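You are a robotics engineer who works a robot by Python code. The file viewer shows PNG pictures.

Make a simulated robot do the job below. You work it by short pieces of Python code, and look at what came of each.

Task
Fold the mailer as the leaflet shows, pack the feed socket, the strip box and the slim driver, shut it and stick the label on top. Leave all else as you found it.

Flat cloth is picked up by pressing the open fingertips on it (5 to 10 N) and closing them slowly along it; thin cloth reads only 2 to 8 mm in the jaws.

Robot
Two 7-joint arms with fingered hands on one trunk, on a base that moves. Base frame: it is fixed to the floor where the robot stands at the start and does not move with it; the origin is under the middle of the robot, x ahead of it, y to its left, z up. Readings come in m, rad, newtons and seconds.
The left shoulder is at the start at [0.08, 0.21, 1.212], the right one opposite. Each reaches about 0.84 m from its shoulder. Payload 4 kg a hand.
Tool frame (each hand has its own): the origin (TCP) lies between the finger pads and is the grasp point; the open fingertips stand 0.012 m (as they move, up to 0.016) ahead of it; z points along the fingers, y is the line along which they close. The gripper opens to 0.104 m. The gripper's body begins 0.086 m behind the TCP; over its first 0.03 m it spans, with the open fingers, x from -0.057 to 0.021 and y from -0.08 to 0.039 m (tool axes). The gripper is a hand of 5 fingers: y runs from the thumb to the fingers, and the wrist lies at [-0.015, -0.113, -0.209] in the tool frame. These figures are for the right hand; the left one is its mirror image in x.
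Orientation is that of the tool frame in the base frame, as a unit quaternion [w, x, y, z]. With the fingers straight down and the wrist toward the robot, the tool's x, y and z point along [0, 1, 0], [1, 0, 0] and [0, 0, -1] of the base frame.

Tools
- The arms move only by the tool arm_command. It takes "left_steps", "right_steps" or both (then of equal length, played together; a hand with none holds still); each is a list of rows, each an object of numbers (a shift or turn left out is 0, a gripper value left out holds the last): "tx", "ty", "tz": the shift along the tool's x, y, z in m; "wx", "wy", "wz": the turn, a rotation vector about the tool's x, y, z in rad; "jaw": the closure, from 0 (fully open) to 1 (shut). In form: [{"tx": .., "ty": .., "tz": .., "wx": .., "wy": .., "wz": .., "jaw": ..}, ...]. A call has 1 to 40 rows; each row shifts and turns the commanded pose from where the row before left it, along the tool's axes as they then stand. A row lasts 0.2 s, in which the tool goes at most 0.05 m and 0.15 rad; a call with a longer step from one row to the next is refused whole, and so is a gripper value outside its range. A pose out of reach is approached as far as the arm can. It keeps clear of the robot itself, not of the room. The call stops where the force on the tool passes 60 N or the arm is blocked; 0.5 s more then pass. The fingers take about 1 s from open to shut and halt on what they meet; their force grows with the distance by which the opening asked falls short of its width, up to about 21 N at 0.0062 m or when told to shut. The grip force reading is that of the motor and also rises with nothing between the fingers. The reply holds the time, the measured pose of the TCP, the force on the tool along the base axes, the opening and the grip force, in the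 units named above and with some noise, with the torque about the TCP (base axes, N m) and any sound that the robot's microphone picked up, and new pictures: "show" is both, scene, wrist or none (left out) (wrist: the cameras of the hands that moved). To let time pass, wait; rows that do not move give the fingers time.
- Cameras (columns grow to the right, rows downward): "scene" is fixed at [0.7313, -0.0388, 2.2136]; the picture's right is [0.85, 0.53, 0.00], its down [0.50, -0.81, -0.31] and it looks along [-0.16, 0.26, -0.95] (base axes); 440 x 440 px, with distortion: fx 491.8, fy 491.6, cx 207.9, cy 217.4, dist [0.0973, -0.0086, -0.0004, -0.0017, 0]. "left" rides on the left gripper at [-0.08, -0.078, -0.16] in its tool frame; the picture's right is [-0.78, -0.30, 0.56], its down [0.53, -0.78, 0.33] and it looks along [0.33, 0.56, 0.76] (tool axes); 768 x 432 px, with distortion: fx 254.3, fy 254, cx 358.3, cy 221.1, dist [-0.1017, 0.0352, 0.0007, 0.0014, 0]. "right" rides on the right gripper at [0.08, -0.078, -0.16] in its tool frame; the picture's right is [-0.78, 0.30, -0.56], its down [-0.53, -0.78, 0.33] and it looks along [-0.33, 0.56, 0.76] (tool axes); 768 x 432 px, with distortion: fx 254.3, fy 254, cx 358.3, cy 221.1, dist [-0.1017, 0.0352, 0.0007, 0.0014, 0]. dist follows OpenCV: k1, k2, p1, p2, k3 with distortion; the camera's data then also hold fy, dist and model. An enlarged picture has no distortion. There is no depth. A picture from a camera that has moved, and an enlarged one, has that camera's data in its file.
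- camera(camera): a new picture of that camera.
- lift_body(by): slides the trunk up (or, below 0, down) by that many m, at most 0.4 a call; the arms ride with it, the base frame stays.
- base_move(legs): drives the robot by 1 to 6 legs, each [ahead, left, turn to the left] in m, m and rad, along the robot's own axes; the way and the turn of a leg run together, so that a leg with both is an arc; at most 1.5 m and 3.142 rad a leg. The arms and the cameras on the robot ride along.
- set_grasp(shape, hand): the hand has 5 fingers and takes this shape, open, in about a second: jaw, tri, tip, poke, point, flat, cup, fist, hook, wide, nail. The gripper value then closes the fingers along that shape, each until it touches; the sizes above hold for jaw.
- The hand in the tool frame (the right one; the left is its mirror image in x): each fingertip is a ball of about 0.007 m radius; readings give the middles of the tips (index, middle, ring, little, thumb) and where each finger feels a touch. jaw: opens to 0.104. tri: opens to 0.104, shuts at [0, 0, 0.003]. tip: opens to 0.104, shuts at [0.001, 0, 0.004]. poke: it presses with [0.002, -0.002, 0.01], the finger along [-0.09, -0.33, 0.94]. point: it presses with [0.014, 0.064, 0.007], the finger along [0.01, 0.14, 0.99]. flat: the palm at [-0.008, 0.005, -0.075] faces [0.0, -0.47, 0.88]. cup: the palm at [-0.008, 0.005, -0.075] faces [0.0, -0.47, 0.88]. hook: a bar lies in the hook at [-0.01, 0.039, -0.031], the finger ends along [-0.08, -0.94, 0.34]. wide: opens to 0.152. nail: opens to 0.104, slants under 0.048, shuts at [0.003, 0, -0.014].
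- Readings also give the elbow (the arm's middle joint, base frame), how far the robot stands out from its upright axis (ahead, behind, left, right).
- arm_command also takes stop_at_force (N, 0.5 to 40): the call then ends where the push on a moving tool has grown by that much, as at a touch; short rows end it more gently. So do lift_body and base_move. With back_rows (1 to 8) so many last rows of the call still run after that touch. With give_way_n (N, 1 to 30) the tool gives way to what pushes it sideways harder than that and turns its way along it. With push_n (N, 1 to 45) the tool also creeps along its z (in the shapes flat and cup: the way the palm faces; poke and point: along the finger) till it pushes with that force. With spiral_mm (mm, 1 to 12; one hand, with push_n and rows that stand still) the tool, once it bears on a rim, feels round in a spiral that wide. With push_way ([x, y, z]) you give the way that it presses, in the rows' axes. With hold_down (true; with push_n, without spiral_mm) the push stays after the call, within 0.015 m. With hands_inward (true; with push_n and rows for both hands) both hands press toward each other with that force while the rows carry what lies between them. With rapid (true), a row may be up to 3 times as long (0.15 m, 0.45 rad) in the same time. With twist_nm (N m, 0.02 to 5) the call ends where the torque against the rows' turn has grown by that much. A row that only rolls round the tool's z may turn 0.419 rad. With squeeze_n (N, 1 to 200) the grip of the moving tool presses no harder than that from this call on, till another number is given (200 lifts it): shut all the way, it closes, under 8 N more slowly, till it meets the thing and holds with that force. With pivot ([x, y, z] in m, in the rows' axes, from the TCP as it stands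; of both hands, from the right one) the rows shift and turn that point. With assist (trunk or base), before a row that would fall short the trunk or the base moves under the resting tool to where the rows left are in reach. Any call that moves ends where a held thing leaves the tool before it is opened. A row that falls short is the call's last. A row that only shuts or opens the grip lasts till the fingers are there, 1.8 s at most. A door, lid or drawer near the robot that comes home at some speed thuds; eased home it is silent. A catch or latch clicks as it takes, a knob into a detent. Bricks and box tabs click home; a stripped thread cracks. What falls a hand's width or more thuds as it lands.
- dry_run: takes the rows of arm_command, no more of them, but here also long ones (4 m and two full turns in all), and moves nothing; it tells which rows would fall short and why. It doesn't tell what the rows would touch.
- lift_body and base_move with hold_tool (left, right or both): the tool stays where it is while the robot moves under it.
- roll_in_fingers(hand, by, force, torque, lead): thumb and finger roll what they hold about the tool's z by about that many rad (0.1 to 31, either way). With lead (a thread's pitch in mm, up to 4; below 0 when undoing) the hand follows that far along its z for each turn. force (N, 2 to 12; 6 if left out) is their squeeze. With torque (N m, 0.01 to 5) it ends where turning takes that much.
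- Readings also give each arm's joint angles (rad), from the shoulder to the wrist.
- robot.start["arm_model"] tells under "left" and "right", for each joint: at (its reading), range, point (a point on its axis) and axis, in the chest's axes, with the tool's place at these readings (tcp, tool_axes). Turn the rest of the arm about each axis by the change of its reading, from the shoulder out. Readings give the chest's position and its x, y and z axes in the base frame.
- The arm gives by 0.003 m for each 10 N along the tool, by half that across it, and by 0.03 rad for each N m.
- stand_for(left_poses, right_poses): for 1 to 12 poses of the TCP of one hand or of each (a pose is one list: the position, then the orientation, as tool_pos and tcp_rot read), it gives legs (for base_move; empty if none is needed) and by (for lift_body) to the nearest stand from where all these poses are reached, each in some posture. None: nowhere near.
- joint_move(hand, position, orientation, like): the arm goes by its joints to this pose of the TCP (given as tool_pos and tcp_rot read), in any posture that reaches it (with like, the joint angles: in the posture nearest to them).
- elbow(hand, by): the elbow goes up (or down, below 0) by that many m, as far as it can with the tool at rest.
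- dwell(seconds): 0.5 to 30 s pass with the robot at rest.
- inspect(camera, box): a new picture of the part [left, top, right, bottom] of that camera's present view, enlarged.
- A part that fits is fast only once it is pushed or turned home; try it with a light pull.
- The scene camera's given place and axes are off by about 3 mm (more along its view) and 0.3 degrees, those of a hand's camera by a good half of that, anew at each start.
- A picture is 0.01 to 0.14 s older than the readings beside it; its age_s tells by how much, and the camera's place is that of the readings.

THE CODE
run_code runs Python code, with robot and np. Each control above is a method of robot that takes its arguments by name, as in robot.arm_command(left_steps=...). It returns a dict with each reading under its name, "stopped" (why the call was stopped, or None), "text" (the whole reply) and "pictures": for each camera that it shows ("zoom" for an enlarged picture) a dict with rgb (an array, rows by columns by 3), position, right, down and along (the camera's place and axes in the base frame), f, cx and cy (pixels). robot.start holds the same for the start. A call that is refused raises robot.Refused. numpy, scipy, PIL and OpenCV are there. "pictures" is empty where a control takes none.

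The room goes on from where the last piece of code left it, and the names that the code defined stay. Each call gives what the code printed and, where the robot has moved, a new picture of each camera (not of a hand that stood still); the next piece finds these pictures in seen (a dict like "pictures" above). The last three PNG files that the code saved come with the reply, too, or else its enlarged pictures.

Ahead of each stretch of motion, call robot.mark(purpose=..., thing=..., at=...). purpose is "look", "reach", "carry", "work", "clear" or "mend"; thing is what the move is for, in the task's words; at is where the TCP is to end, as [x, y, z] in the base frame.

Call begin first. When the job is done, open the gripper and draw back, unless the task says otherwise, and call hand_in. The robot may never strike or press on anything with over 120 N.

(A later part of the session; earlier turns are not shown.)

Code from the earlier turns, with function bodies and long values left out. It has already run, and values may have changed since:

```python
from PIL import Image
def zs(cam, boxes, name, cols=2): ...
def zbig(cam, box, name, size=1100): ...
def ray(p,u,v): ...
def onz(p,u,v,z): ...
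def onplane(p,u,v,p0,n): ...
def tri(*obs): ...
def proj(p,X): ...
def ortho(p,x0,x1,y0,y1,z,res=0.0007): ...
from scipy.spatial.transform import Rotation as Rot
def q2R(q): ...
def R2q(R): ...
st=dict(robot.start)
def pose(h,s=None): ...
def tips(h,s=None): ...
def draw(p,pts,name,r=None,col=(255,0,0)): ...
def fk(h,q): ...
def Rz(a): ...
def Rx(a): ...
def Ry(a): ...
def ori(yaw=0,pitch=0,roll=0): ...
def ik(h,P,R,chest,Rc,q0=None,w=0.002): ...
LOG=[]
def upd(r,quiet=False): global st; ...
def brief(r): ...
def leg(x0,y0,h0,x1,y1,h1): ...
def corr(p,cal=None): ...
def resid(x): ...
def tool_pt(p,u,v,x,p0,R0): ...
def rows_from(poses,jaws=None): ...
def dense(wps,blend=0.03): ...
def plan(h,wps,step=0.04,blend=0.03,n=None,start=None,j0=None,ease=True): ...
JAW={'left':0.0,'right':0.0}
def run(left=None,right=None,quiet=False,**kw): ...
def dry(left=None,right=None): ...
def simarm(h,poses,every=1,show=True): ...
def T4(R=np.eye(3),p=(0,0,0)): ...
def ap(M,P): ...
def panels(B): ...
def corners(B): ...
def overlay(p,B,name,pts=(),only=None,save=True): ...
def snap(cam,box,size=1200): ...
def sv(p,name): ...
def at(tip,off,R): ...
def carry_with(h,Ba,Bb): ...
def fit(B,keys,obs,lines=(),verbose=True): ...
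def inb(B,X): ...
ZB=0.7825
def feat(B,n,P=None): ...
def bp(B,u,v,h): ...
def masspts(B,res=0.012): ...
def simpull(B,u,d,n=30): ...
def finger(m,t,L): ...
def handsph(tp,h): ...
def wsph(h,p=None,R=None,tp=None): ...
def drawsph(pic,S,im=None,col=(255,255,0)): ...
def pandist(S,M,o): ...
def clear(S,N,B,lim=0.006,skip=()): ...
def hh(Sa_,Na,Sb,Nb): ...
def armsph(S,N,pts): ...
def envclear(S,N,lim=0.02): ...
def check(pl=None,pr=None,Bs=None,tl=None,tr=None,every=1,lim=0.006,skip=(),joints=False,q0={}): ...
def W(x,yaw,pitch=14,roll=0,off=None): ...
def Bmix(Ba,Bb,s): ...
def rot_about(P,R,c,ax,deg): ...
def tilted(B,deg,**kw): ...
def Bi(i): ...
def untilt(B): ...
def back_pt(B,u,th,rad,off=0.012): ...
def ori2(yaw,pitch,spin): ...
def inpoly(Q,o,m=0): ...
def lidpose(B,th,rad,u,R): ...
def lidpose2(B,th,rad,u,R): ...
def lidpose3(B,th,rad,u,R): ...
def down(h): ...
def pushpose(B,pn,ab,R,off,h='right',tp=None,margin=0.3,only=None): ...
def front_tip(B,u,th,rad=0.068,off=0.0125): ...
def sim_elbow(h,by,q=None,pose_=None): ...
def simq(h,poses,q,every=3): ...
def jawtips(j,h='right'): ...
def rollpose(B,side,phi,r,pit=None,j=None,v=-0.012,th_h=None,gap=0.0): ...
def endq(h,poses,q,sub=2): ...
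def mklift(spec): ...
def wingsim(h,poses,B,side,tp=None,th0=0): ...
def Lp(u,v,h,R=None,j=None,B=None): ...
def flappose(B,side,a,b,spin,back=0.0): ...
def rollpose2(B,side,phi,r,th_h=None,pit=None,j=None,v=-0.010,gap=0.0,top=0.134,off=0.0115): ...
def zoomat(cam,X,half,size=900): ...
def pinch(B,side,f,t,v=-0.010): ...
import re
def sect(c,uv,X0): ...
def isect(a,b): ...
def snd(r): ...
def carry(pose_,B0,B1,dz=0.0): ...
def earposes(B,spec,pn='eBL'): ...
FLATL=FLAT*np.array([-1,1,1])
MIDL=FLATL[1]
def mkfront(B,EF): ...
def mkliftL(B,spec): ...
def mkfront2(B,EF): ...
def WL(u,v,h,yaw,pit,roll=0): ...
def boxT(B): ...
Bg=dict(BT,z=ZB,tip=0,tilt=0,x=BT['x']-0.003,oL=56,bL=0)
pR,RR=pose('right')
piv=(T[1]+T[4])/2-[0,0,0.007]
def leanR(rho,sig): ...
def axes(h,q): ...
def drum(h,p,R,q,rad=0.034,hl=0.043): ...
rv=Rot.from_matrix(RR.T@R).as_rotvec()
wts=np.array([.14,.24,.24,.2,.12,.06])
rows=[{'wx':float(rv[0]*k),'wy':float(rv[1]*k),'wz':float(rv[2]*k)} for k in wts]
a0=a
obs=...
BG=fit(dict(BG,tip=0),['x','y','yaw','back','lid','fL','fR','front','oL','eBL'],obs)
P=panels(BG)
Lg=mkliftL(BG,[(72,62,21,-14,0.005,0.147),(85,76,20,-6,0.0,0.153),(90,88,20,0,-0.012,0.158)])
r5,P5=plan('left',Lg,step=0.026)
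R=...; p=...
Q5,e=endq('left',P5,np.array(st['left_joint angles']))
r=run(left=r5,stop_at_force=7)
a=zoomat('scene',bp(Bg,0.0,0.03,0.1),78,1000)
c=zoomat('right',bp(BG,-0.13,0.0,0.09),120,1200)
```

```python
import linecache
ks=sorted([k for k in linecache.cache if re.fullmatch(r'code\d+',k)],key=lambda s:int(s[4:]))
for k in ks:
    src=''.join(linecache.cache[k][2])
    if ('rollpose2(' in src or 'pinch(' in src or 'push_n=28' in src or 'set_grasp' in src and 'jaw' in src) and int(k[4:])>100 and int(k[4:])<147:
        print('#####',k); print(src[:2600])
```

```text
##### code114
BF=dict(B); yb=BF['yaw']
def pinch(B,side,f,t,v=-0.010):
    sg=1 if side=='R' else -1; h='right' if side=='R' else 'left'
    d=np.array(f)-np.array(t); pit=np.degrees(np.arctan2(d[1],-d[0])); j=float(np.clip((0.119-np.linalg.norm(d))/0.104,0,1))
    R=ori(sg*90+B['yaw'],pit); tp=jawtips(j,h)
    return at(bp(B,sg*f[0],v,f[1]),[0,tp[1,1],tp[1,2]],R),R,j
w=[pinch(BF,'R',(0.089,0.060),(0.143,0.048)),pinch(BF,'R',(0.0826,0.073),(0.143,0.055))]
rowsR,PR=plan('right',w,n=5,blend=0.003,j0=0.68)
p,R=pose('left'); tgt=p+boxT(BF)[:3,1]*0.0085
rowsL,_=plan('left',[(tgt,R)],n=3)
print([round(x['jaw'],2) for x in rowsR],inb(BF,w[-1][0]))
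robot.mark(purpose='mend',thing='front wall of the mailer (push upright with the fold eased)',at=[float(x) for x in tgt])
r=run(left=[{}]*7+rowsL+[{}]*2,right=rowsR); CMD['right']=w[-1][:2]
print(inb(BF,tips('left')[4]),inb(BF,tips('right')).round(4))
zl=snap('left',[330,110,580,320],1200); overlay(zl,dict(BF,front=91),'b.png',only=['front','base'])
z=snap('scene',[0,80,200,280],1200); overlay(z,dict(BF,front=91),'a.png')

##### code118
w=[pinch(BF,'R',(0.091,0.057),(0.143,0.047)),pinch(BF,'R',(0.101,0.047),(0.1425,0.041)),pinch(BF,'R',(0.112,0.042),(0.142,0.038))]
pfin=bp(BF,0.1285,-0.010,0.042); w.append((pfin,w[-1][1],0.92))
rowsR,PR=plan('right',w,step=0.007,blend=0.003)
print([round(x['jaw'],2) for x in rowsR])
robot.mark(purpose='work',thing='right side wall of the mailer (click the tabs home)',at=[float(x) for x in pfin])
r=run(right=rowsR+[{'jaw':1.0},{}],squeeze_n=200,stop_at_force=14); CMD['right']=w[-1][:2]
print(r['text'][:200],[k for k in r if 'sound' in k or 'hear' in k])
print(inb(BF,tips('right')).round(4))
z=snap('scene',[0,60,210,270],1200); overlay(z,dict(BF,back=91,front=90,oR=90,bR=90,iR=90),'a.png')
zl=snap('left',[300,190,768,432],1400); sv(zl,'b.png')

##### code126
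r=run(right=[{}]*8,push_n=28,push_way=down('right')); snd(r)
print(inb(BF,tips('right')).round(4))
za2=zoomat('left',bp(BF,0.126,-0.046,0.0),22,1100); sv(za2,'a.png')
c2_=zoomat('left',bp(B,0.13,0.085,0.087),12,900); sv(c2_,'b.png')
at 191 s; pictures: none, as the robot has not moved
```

```python
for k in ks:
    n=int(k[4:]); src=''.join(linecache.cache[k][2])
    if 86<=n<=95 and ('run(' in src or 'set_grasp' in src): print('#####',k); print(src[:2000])
for l in LOG:
    if 70<l['clock']<95:
        R=q2R(l['right_tcp_rot']); print(round(l['clock'],1),l['right_shape'],np.round(l['right_tool_pos'],4),np.round(l['right_wrist_force'],1),l['right_gripper_width'],'pit',np.degrees(np.arcsin(-R[0,2])).round(1),l['right_touch'],(l['stopped'] or '')[:40])
```

```text
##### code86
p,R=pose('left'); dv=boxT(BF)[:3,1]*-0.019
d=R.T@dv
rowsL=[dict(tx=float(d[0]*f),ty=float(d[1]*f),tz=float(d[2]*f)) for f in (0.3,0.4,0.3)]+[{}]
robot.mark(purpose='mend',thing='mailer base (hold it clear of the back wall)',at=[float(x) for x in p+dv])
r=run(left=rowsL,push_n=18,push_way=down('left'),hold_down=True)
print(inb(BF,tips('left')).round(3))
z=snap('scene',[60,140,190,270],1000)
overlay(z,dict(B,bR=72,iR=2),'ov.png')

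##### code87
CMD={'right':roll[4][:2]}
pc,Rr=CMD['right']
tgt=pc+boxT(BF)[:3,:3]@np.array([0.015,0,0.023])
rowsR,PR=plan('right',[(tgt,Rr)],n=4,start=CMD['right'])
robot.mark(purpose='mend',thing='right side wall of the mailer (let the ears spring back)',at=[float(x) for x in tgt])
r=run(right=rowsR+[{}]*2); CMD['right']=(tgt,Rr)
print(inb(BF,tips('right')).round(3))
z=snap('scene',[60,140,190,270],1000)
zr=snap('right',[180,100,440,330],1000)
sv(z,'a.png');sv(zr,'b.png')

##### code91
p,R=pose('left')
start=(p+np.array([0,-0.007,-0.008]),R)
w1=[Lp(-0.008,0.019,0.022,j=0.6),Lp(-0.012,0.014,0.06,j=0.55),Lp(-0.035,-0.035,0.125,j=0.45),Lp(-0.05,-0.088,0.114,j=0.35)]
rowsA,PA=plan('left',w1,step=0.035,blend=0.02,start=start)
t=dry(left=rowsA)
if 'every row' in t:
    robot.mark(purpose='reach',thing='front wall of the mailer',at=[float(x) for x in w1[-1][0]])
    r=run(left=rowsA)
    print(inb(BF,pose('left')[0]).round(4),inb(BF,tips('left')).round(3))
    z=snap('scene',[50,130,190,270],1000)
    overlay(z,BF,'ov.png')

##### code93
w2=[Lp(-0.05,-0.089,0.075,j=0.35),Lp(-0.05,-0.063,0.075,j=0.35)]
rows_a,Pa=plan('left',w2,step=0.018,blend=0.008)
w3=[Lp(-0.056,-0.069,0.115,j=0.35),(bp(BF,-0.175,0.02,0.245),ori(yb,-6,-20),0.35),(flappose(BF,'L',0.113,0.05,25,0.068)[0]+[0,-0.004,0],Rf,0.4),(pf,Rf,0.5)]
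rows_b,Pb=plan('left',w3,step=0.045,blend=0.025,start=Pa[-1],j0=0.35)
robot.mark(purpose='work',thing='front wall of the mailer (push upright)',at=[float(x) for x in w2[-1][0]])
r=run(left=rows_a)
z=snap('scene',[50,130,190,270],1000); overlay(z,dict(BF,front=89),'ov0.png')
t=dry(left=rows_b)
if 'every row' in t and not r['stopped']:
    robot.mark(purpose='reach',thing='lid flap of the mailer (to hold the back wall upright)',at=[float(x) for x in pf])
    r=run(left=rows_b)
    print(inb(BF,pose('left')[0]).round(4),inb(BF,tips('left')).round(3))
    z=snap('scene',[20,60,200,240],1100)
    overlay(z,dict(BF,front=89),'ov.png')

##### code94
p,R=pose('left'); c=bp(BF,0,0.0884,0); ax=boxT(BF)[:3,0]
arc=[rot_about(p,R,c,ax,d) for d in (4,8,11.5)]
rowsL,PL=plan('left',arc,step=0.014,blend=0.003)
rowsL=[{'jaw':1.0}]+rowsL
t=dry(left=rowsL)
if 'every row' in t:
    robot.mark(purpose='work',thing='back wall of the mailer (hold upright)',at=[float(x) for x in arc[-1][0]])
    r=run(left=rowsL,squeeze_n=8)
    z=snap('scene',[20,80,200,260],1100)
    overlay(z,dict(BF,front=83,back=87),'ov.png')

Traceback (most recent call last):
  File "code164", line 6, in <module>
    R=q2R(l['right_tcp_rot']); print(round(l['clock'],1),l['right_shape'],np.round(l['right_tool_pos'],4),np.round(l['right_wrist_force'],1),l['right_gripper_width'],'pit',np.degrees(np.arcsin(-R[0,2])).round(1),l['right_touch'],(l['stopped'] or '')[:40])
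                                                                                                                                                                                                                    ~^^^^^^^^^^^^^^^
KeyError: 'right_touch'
at 191 s; pictures: none, as the robot has not moved
```

```python
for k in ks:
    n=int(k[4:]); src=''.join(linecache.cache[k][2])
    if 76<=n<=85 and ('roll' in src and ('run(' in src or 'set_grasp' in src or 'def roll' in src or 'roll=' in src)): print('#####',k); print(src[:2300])
for l in LOG:
    if 55<l['clock']<125:
        R=q2R(l['right_tcp_rot']); print(round(l['clock'],1),l['right_shape'],np.round(l['right_tool_pos'],4),np.round(l['right_wrist_force'],1),l['right_gripper_width'],'pit',np.degrees(np.arcsin(-R[0,2])).round(1),[int(t is not None and t!='-') for t in l.get('right_touch',[])] if not isinstance(l.get('right_touch'),str) else l['right_touch'],(l['stopped'] or '')[:40])
```

```text
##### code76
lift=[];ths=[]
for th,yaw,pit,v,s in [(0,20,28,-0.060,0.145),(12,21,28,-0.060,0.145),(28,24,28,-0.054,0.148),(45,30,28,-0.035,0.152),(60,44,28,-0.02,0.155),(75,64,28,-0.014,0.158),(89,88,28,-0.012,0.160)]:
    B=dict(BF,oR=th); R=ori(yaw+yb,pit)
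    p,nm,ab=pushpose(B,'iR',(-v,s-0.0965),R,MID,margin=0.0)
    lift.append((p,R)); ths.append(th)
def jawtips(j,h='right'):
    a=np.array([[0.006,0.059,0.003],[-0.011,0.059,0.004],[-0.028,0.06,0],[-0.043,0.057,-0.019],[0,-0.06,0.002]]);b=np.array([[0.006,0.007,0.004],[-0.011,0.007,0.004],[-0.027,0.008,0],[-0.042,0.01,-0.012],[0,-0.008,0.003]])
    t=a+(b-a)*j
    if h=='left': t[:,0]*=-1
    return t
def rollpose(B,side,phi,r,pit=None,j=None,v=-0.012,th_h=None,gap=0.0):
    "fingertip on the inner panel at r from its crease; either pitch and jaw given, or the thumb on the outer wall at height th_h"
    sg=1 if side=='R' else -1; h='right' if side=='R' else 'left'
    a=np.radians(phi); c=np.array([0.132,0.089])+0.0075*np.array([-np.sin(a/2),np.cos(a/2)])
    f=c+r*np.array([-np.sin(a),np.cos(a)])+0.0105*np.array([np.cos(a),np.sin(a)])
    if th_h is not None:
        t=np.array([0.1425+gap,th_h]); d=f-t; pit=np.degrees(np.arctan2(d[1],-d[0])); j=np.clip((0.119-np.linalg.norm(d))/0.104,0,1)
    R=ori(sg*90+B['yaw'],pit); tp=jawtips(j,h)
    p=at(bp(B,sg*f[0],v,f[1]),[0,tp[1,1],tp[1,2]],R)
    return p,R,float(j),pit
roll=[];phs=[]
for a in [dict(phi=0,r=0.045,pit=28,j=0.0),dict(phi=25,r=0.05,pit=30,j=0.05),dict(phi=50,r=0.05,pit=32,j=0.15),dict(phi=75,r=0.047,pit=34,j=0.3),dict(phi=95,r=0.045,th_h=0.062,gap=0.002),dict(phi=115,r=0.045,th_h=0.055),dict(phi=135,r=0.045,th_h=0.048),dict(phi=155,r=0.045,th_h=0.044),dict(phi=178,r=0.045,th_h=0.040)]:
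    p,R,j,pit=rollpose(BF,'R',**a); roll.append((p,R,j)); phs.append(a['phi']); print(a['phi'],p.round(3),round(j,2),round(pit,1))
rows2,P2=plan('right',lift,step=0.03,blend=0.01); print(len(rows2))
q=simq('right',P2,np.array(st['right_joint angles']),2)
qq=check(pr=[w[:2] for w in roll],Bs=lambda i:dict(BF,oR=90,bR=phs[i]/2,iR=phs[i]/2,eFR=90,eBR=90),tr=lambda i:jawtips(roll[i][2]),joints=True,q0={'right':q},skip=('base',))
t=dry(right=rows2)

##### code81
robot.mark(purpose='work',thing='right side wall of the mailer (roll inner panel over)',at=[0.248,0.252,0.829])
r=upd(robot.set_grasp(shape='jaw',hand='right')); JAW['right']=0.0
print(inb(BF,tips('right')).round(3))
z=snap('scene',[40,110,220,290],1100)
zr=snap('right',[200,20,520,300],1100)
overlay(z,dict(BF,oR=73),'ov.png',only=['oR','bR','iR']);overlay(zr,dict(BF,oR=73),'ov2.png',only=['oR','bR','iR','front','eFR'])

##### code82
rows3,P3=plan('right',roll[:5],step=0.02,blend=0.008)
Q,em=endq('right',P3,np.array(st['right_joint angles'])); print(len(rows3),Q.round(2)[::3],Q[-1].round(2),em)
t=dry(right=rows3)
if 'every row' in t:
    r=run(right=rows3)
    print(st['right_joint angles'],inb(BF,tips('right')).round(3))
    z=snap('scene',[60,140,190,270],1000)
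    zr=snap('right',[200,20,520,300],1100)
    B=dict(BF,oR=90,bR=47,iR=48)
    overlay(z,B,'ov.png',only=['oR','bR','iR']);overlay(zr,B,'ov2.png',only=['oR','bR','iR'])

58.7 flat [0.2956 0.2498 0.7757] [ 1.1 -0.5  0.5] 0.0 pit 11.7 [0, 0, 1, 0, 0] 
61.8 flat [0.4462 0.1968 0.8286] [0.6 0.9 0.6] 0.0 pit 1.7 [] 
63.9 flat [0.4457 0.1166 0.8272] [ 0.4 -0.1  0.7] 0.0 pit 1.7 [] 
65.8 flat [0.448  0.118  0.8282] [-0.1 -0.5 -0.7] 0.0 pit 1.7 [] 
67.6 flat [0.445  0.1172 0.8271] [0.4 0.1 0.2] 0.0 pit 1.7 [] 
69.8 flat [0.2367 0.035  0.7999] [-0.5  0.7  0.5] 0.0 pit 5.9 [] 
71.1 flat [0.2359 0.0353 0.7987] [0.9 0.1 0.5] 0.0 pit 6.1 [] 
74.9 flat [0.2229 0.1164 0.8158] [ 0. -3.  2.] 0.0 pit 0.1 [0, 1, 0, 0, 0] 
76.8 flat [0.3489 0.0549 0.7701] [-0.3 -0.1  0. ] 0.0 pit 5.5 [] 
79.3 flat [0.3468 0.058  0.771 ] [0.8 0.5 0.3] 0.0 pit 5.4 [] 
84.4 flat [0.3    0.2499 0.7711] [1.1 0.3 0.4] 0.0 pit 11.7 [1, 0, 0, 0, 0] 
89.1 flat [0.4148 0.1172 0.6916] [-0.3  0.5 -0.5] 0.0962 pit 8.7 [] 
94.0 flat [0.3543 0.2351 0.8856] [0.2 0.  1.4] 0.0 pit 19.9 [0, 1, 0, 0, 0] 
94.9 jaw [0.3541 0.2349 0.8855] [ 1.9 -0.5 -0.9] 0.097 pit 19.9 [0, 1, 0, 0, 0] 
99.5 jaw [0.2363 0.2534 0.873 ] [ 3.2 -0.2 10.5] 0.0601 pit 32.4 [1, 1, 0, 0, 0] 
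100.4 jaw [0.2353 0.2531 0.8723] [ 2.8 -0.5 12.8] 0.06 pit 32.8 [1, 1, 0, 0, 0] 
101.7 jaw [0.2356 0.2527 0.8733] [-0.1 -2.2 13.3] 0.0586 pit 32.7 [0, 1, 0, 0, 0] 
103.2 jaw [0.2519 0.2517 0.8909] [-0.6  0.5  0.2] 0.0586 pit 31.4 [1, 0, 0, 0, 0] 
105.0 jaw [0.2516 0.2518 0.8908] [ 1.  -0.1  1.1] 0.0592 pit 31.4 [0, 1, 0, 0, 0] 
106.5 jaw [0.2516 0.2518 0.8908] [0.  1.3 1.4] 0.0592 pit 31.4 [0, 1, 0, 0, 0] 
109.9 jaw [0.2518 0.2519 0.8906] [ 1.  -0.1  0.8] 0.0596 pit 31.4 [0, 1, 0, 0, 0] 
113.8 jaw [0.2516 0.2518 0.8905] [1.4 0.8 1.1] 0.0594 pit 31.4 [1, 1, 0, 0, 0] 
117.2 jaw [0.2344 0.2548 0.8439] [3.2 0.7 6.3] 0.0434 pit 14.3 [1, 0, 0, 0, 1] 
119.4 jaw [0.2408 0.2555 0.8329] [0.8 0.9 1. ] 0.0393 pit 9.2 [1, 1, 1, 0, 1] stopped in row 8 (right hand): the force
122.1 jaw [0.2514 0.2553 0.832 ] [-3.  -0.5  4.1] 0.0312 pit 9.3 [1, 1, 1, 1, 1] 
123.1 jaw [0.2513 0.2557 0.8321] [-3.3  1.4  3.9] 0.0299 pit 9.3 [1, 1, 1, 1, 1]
at 191 s; pictures: none, as the robot has not moved
```

```python
obs=[(a,'flapL.m',149,80),(a,'lidL.m',288,118),(a,'lidR.m',780,374),(a,'LtipNear',86,512),(a,'LtipFar',296,216),(a,'frontL.m',135,604),(a,'frontR.m',624,872),(a,'baseBL',384,377),
(c,'hingeL',826,334),(c,'earBL',597,291),(c,'baseBL',690,480),(c,'frontL.m',313,117),(c,'earFL',558,275),(c,'LshNear',327,104),(c,'baseFL',310,362),(c,'slotLnear',408,400),(c,'slotLfar',611,461)]
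BG=fit(dict(BG,oL=88),['x','y','yaw','back','lid','fL','front','oL','bL','eBL','eFL'],obs)
BF=dict(BG); yb=BF['yaw']
sp=[dict(phi=0,r=0.047,pit=26,j=0.0),dict(phi=25,r=0.05,pit=29,j=0.05),dict(phi=50,r=0.049,pit=31,j=0.18),dict(phi=76,r=0.044,pit=31,j=0.40),dict(phi=93,r=0.043,th_h=0.064,gap=0.003),dict(phi=115,r=0.045,th_h=0.055,gap=0.001),dict(phi=140,r=0.046,th_h=0.047)]
roll=[]
for s in sp:
    p,R,j,pit=rollpose2(BF,'L',**s); roll.append((p,R,j)); print(s['phi'],inb(BF,p).round(3),round(j,2),round(pit,1))
rowsA,PA=plan('left',roll[:4],step=0.02,blend=0.008,j0=0.0)
Q,em=endq('left',PA,np.array(st['left_joint angles'])); print(len(rowsA),Q.round(2)[::3],Q[-1].round(2),em)
qq=check(pl=[w[:2] for w in roll],Bs=lambda i:dict(BF,oL=90,bL=min(sp[i]['phi'],90),iL=max(sp[i]['phi']-90,0),eFL=90,eBL=90),tl=lambda i:jawtips(roll[i][2],'left'),joints=True,skip=('base',))
dry(left=rowsA);
```

```text
{'x': 0.2398, 'y': 0.2601, 'yaw': 2.8851, 'back': 88.6105, 'lid': 1.2166, 'fL': 0.7072, 'front': 90.0864, 'oL': 90.9503, 'bL': -0.8791, 'eBL': 95.1362, 'eFL': 92.2934} res mm [ 1.6  0.8 -0.2 -0.2  3.6  0.8  0.6 -0.2 -0.  -1.3  0.5  0.2  1.   0.6  1.  -3.8 -0.4 -1.9  0.6 -0.1  1.4 -2.2  0.5 -1.8 -0.3 -0.  -1.  -0.4 -2.8 -2.7  0.
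 -2.   0.3 -1.8]
0 [-0.2   -0.01   0.121] 0.0 26
25 [-0.171 -0.01   0.122] 0.05 29
50 [-0.143 -0.01   0.112] 0.18 31
76 [-0.122 -0.01   0.096] 0.4 31
93 [-0.116 -0.01   0.085] 0.45 28.5
115 [-0.113 -0.01   0.072] 0.49 21.9
140 [-0.116 -0.01   0.058] 0.6 14.5
9 [[-0.02  0.11  0.46  1.37  0.92 -1.82 -1.84]
 [-0.09  0.14  0.43  1.32  1.03 -1.77 -1.8 ]
 [-0.18  0.13  0.38  1.24  1.12 -1.62 -1.82]] [-0.21  0.13  0.36  1.21  1.13 -1.57 -1.83] 9.696261987507138e-07
0 midtip-idx 141  | L: iL/idxtip(out)3 iL/mid(out)1 iL/midtip(out)1 iL/ring(out)5 iL/ringtip(out)4  [-0.06  0.15  0.44  1.33  0.99 -1.81 -1.82] | R: back/palm(in)3 back/lit(in)5 lid/wrist(in)5 lid/palm(in)5 fR/wrist(in)-11 TABLE/ringtip 4 
1 midtip-idx 123  | L: iL/idxtip(out)4 iL/midtip(out)3 iL/ringtip(out)5  [-0.11  0.14  0.42  1.31  1.06 -1.74 -1.8 ] | R: back/palm(in)3 back/lit(in)5 lid/wrist(in)5 lid/palm(in)5 fR/wrist(in)-11 TABLE/ringtip 4 
2 midtip-idx 99  | L: iL/idxtip(out)3 iL/midtip(out)2  [-0.16  0.13  0.39  1.26  1.11 -1.65 -1.81] | R: back/palm(in)3 back/lit(in)5 lid/wrist(in)5 lid/palm(in)5 fR/wrist(in)-11 TABLE/ringtip 4 
3 midtip-idx 77  | L: iL/idxtip(out)2 iL/midtip(out)1 iL/ringtip(out)6  [-0.21  0.13  0.36  1.21  1.13 -1.57 -1.83] | R: back/palm(in)3 back/lit(in)5 lid/wrist(in)5 lid/palm(in)5 fR/wrist(in)-11 TABLE/ringtip 4 
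4 midtip-idx 65  | L: eFL/thumbtip(out)6 oL/thumbtip(out)4 iL/idxtip(out)1 iL/midtip(out)1 iL/ringtip(out)5  [-0.23  0.13  0.35  1.2   1.1  -1.52 -1.83] | R: back/palm(in)3 back/lit(in)5 lid/wrist(in)5 lid/palm(in)5 fR/wrist(in)-11 TABLE/ringtip 4 
5 mid-idx 51  | L: eFL/thumbtip(out)4 oL/thumb(out)4 oL/thumbtip(out)2 iL/idxtip(out)1 iL/midtip(out)0 iL/ringtip(out)4  [-0.26  0.12  0.31  1.23  1.   -1.46 -1.76] | R: back/palm(in)3 back/lit(in)5 lid/wrist(in)5 lid/palm(in)5 fR/wrist(in)-11 TABLE/ringtip 4 
6 ring-idx 43  | L: eFL/thumb(out)3 eFL/thumbtip(out)2 oL/thenar(out)4 oL/thumb(out)2 oL/thumbtip(out)1 iL/idxtip(out)-0 iL/midtip(out)-1 iL/ringtip(out)2  [-0.29  0.12  0.28  1.26  0.88 -1.4  -1.68] | R: back/palm(in)3 back/lit(in)5 lid/wrist(in)5 lid/palm(in)5 fR/wrist(in)-11 TABLE/ringtip 4 
every row is in reach
at 191 s; pictures: scene
```

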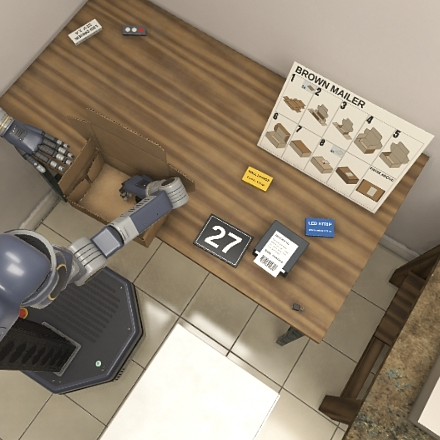

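```python
robot.mark(purpose='work',thing='left side wall of the mailer (roll inner panel over)',at=[float(x) for x in roll[-1][0]])
r=upd(robot.set_grasp(shape='jaw',hand='left')); JAW['left']=0.0
rowsA,PA=plan('left',roll[:4],step=0.02,blend=0.008,j0=0.0)
r=run(left=rowsA); snd(r)
print(inb(BF,tips('left')).round(3))
a=zoomat('scene',bp(Bg,0.0,0.03,0.1),78,1000); overlay(a,dict(BF,oL=90,bL=76,iL=0),'a.png')
c=zoomat('right',bp(BG,-0.11,0.0,0.08),120,1200); overlay(c,dict(BF,oL=90,bL=76,iL=0),'c.png');
```

```text
t=192.1 stopped=None
  l p=[0.0055, 0.2233, 0.8872] F=[-0.5, 0.7, -0.8] w=0.1003 g=0.1 elbow=[-0.0419, -0.0498, 1.0527]
  r p=[0.2623, 0.2713, 0.797] F=[1.4, -3.0, 17.9] w=0.0419 g=0.1 elbow=[0.334, 0.028, 1.0641]
  > right_still pressing with: 18
  > right_touch: [-, -, -, -, [-0.0055, -0.0306, 0.0113]]
t=194.5 stopped=None
  l p=[0.1208, 0.2437, 0.8778] F=[-0.9, 0.9, 2.0] w=0.0625 g=0.2 elbow=[-0.0437, -0.0451, 1.0524]
  r p=[0.2623, 0.2714, 0.797] F=[0.9, -1.8, 17.4] w=0.0419 g=0.0 elbow=[0.334, 0.028, 1.0641]
  > left_touch: [-, [0.0089, 0.0375, 0.0112], -, -, -]
  > right_still pressing with: 18
  > right_touch: [-, -, -, -, [-0.0062, -0.0311, 0.0109]]
  > left joints allow a turn about the tool's z of: [1.571, -4.189]
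[[-0.086 -0.016  0.111]
 [-0.085  0.001  0.111]
 [-0.087  0.016  0.116]
 [-0.089  0.032  0.129]
 [-0.152 -0.01   0.074]]
at 194 s; pictures: scene, left, a.png, c.png
```

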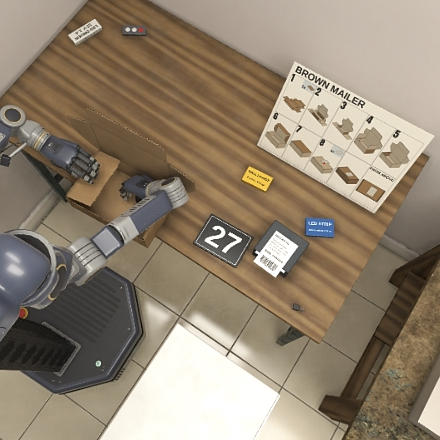

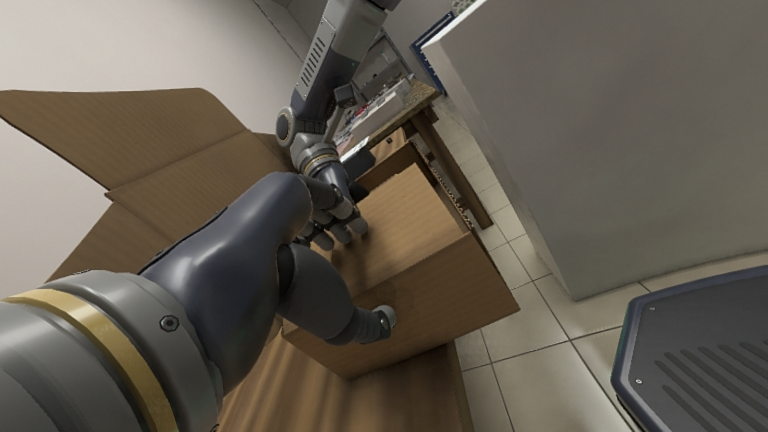

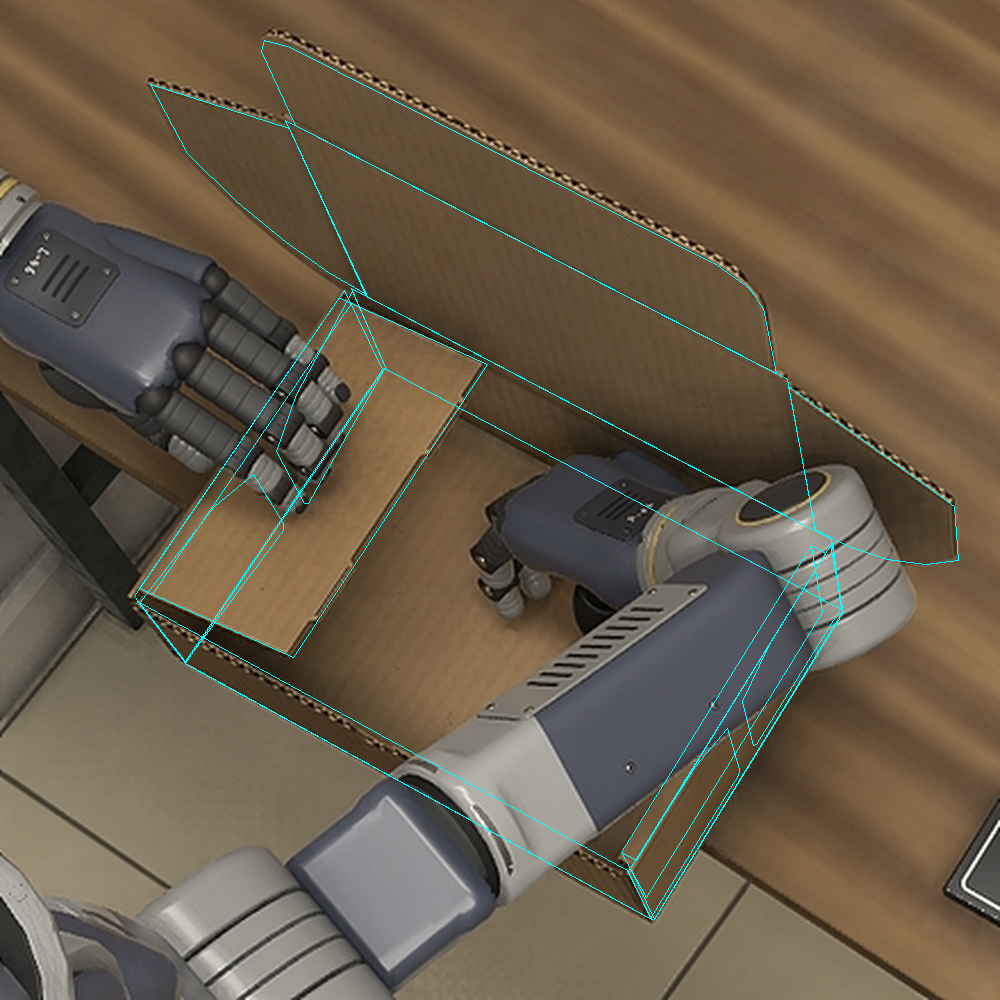

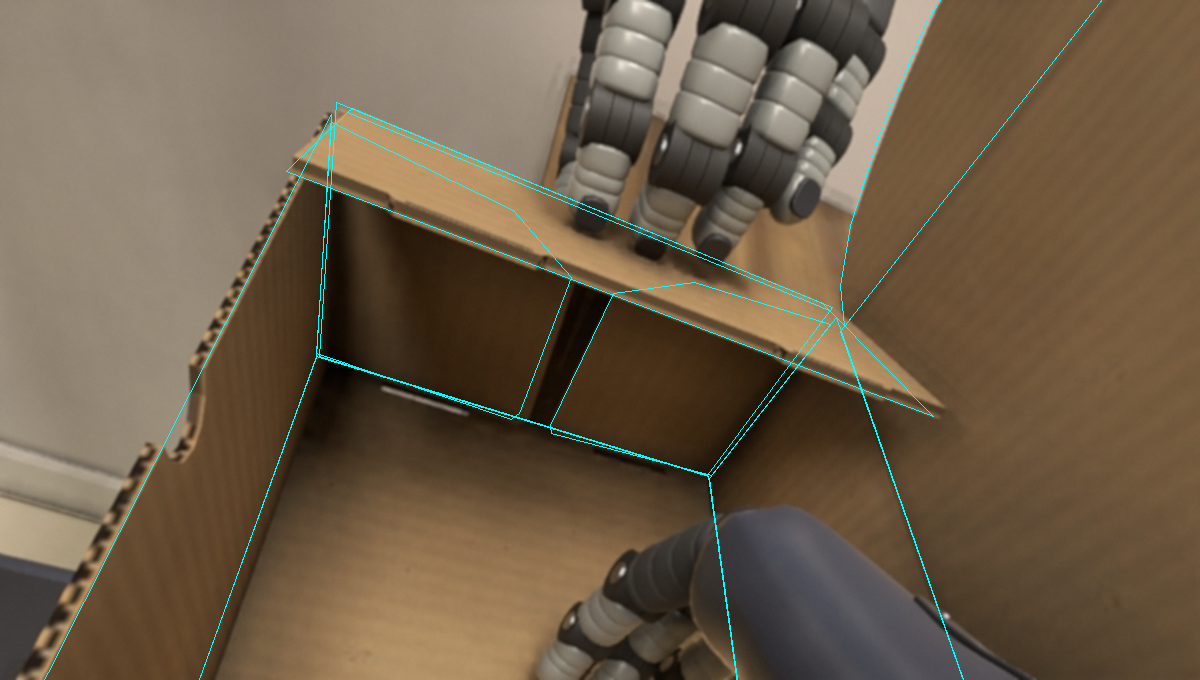

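```python
rowsB,PB=plan('left',roll[4:],step=0.012,blend=0.005,start=PA[-1])
print(len(rowsB),[round(x.get('jaw',-1),2) for x in rowsB])
t=dry(left=rowsB)
if 'every row' in t:
    r=run(left=rowsB,stop_at_force=11); snd(r)
    print(inb(BF,tips('left')).round(3))
    a=zoomat('scene',bp(Bg,-0.05,0.0,0.06),55,1000); overlay(a,dict(BF,oL=90,bL=90,iL=50),'a.png')
    c=zoomat('right',bp(BG,-0.11,0.0,0.06),100,1200); overlay(c,dict(BF,oL=90,bL=90,iL=50),'c.png');
```

```text
11 [0.41, 0.45, 0.46, 0.47, 0.48, 0.5, 0.52, 0.55, 0.58, 0.59, 0.6]
every row is in reach
t=197.3 stopped=None
  l p=[0.1246, 0.2445, 0.8417] F=[-2.4, -0.3, 6.3] w=0.0408 g=3.5 elbow=[-0.0423, -0.0504, 1.05]
  r p=[0.2623, 0.2713, 0.797] F=[1.1, -1.4, 17.0] w=0.0419 g=0.0 elbow=[0.334, 0.028, 1.0641]
  > left_touch: [[-0.006, 0.0224, 0.0069], [0.0114, 0.0233, 0.0072], -, -, [0.0, -0.0219, 0.0035]]
  > right_still pressing with: 18
  > right_touch: [-, -, -, -, [-0.0062, -0.0308, 0.0115]]
  > left joints allow a turn about the tool's z of: [1.92, -4.189]
[[-0.089 -0.015  0.063]
 [-0.089  0.001  0.062]
 [-0.091  0.017  0.066]
 [-0.095  0.033  0.078]
 [-0.141 -0.01   0.05 ]]
at 197 s; pictures: scene, left, a.png, c.png
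```

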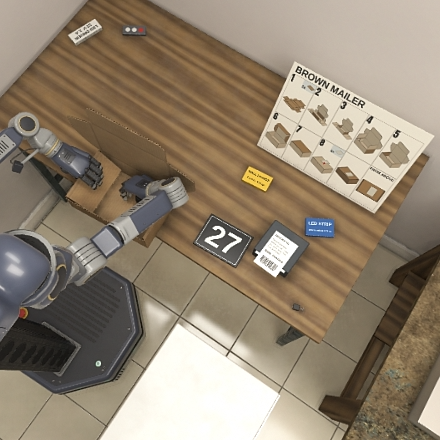

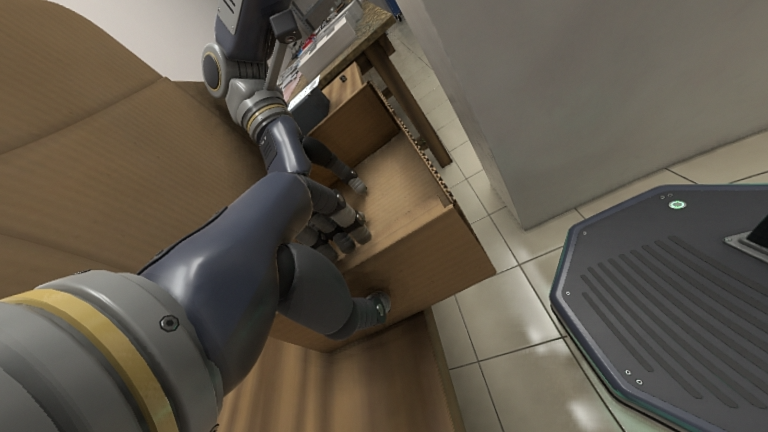

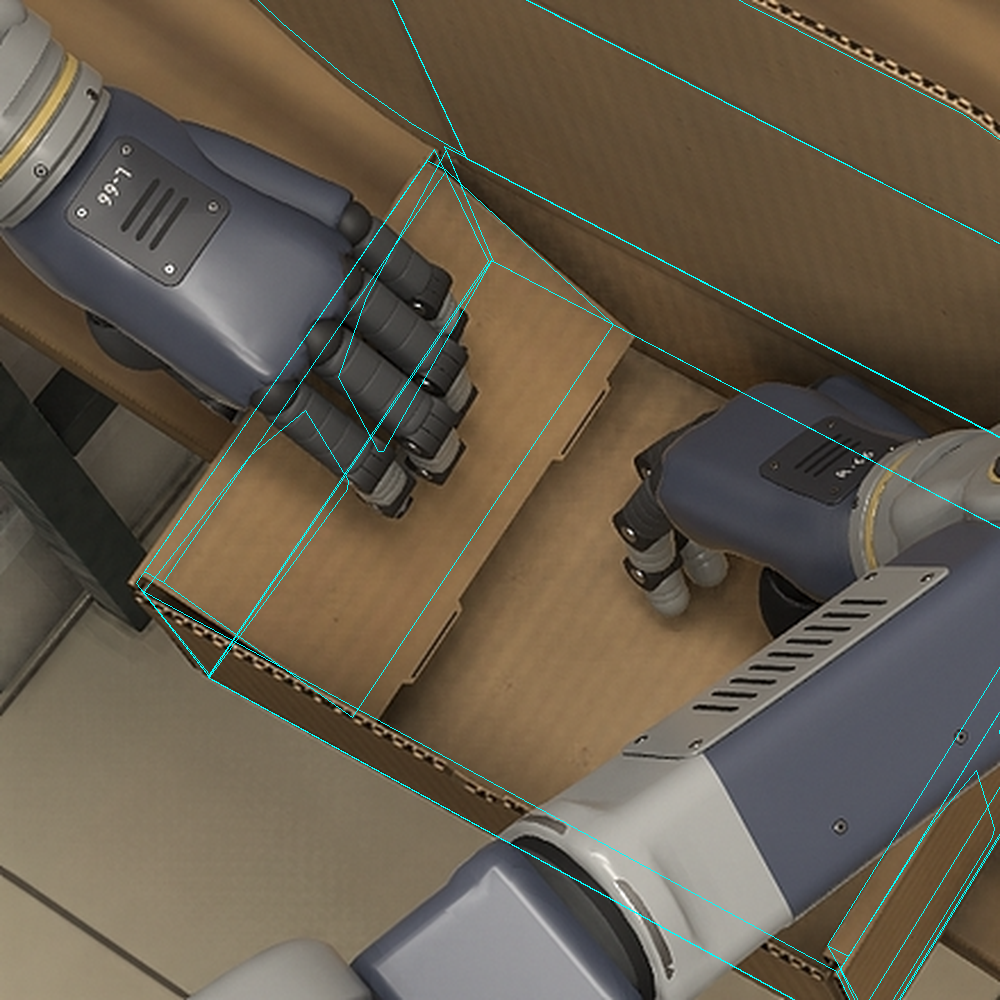

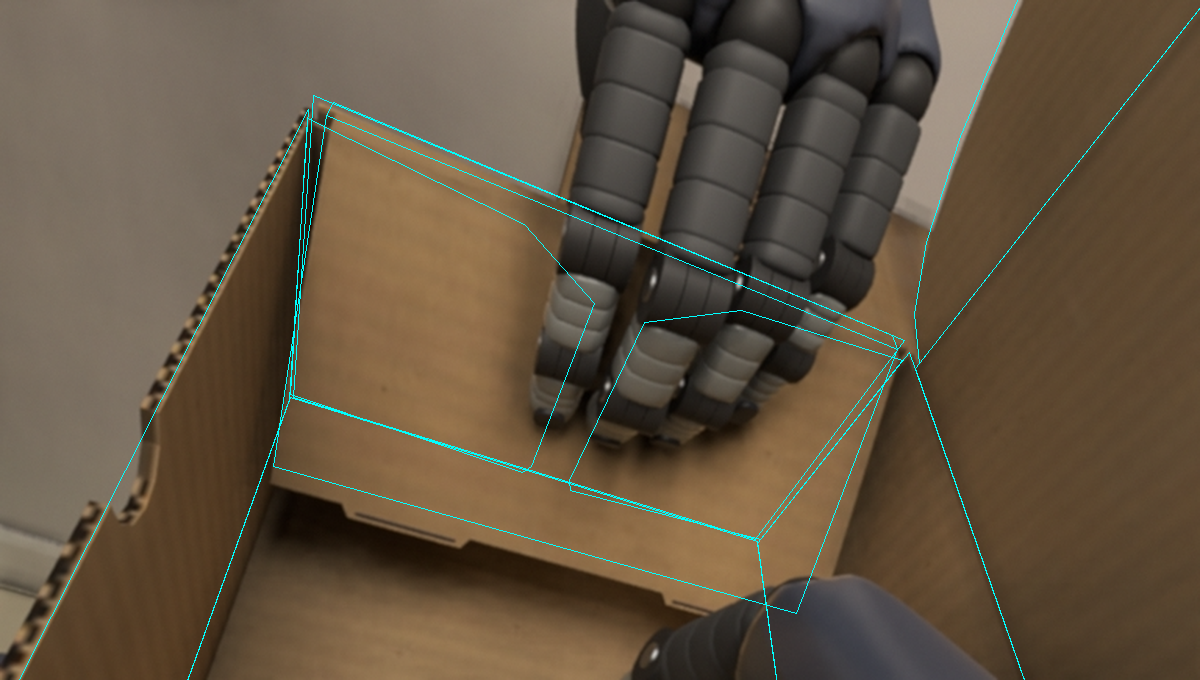

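```python
w=[pinch(BF,'L',(0.101,0.047),(0.1425,0.041)),pinch(BF,'L',(0.112,0.042),(0.142,0.038))]
pfin=bp(BF,-0.1285,-0.010,0.042); w.append((pfin,w[-1][1],0.92))
rowsC,PC=plan('left',w,step=0.007,blend=0.003,start=PB[-1])
print([round(x['jaw'],2) for x in rowsC])
robot.mark(purpose='work',thing='left side wall of the mailer (click the tabs home)',at=[float(x) for x in pfin])
r=run(left=rowsC+[{'jaw':1.0},{}],squeeze_n=200,stop_at_force=14); snd(r)
print(inb(BF,tips('left')).round(4))
a=zoomat('scene',bp(Bg,-0.05,0.0,0.06),55,1000); overlay(a,dict(BF,oL=90,bL=90,iL=90),'a.png')
c=zoomat('right',bp(BG,-0.12,0.0,0.04),90,1200); sv(c,'c.png')
```

```text
[0.61, 0.63, 0.65, 0.68, 0.7, 0.73, 0.8, 0.88, 0.92]
t=200.0 stopped=None
  l p=[0.1139, 0.2449, 0.8278] F=[0.4, -1.0, 10.2] w=0.0241 g=20.7 elbow=[-0.0437, -0.0473, 1.0546]
  r p=[0.262, 0.2708, 0.7977] F=[1.3, -1.5, 19.2] w=0.0408 g=0.0 elbow=[0.334, 0.028, 1.0641]
  > left_mean force: [-0.45, -0.61, 9.61]
  > left_touch: [[-0.0065, 0.0134, 0.0043], [0.011, 0.0139, 0.004], [0.0278, 0.0132, 0.0004], -, [0.0004, -0.0104, 0.0028]]
  > right_mean force: [1.3, -1.37, 17.26]
  > right_still pressing with: 18
  > right_touch: [-, -, -, -, [-0.007, -0.0299, 0.0115]]
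  > left joints allow a turn about the tool's z of: [1.92, -4.014]
[[-0.1079 -0.0153  0.045 ]
 [-0.1076  0.0024  0.0452]
 [-0.1074  0.0192  0.0479]
 [-0.1107  0.0345  0.0595]
 [-0.1405 -0.0083  0.0419]]
at 200 s; pictures: scene, left, a.png, c.png
```

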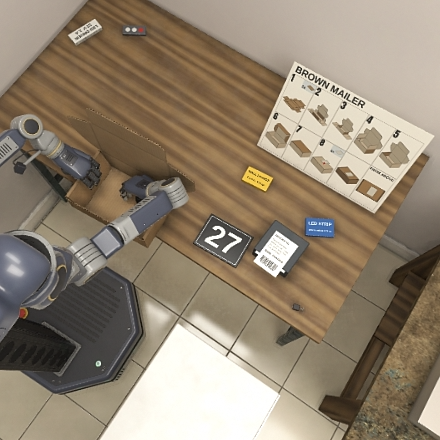

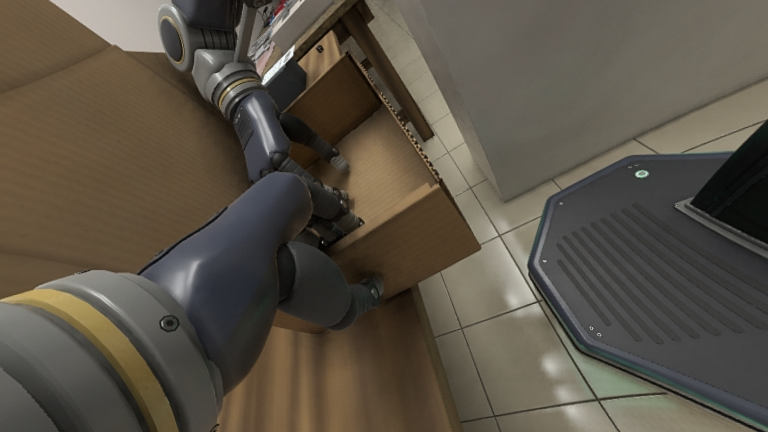

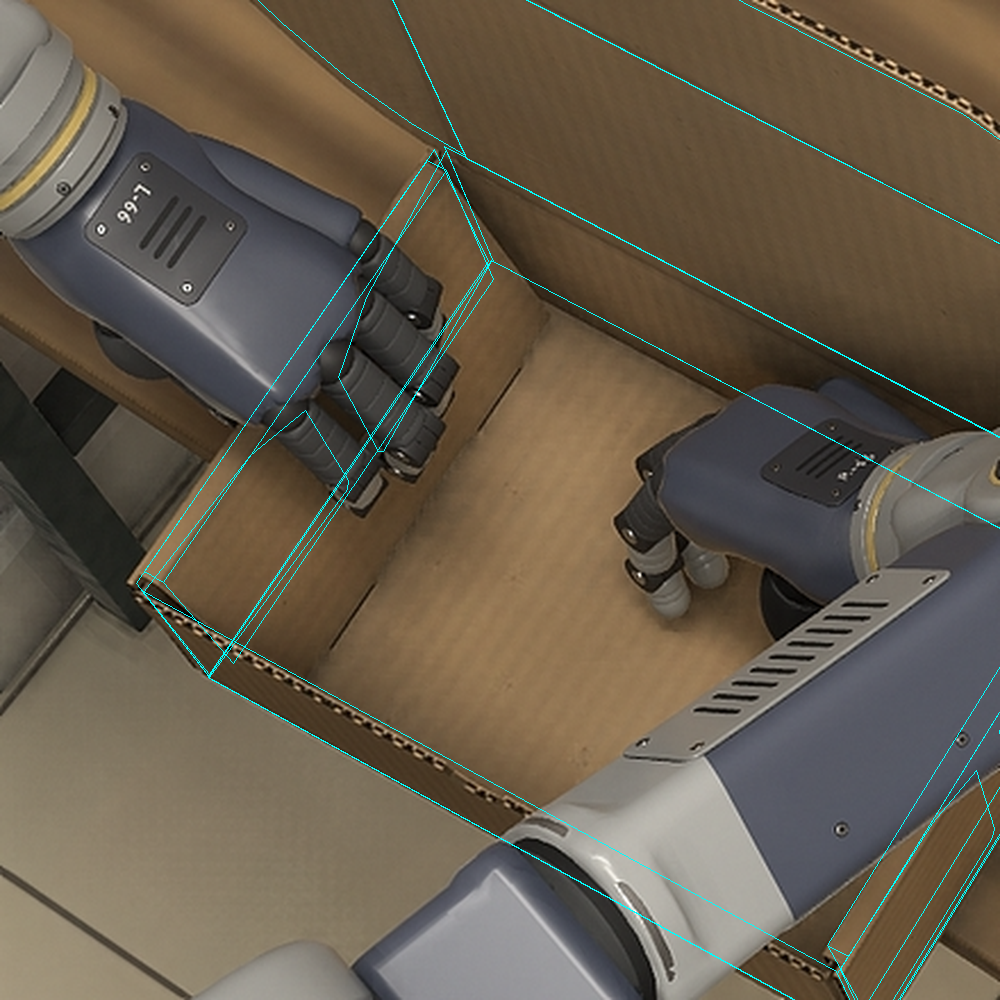

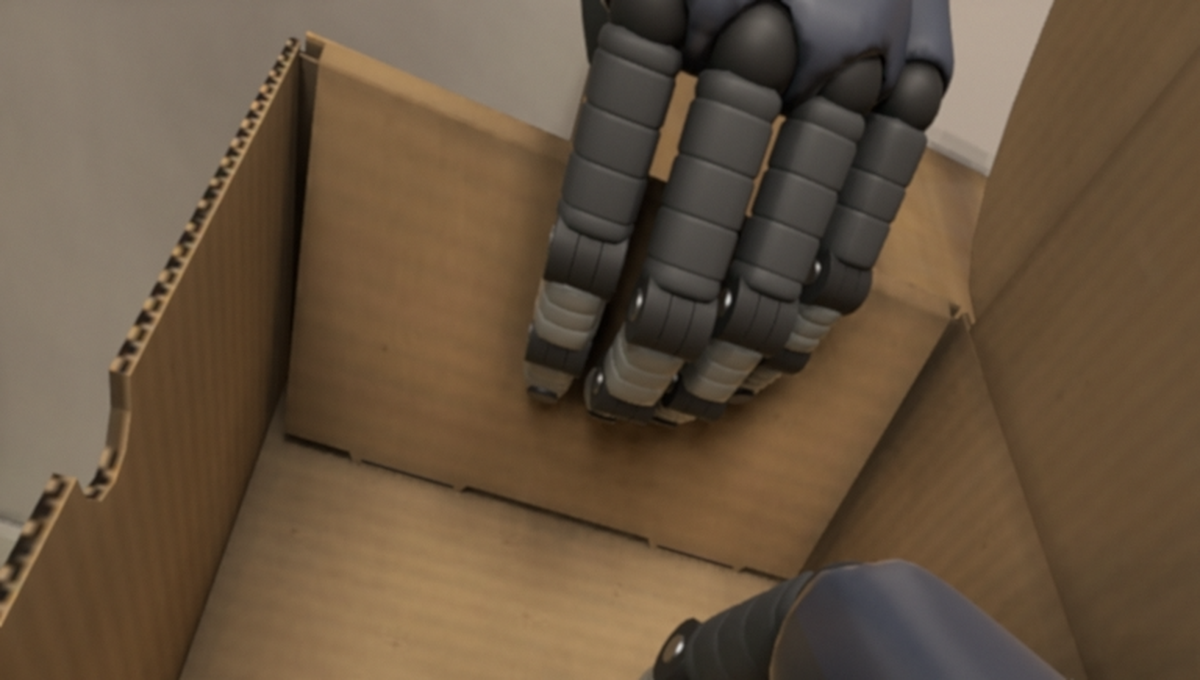

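```python
for l in LOG:
    if 117<l['clock']<151: print(round(l['clock'],1),np.round(l['right_tool_pos'],4),np.round(l['right_wrist_force'],1),l['right_gripper_width'],l['right_gripper_force'])
c2=zoomat('right',bp(BG,-0.105,-0.046,0.0),28,1200); sv(c2,'a.png')
c3=zoomat('right',bp(BG,-0.128,-0.085,0.085),22,1000); sv(c3,'b.png')
l3=zoomat('left',bp(BG,-0.128,-0.085,0.085),22,1000); sv(l3,'c.png')
cc=corr(c)
for uv in[(287,437),(358,460),(455,490),(653,544),(738,570)]: print(inb(BF,onz(cc,*uv,ZB+0.002)).round(4))
```

```text
117.2 [0.2344 0.2548 0.8439] [3.2 0.7 6.3] 0.0434 4.9
119.4 [0.2408 0.2555 0.8329] [0.8 0.9 1. ] 0.0393 8.3
122.1 [0.2514 0.2553 0.832 ] [-3.  -0.5  4.1] 0.0312 21.2
123.1 [0.2513 0.2557 0.8321] [-3.3  1.4  3.9] 0.0299 20.8
127.3 [0.2519 0.2556 0.8322] [-0.9  0.6  5. ] 0.0336 3.8
129.7 [0.2535 0.2561 0.8315] [-0.2  1.7  4.7] 0.0329 4.1
132.7 [0.2447 0.2551 0.848 ] [0.3 0.2 0.3] 0.0463 0.4
135.8 [0.2449 0.2552 0.848 ] [-0.1  0.   1.2] 0.0445 0.8
139.1 [0.2448 0.2551 0.8481] [-0.3 -0.1  0.3] 0.0445 0.4
142.2 [0.2575 0.2572 0.8281] [ 6.4 -0.7 10.2] 0.0157 21.1
143.5 [0.2599 0.2576 0.8235] [ 4.  -2.9 24.3] 0.0161 20.8
146.4 [0.2586 0.2562 0.7985] [-0.5 -0.8  9.4] 0.0131 5.0
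148.2 [0.2567 0.2585 0.7951] [-0.3 -3.9 25.7] 0.0132 4.7
149.9 [0.2571 0.257  0.7937] [0.2 0.6 7.4] 0.0095 21.0
[-0.0981 -0.0795  0.002 ]
[-0.0971 -0.06    0.002 ]
[-0.0961 -0.0319  0.002 ]
[-0.0971  0.0309  0.002 ]
[-0.0964  0.0606  0.002 ]
at 200 s; pictures: a.png, b.png, c.png
```

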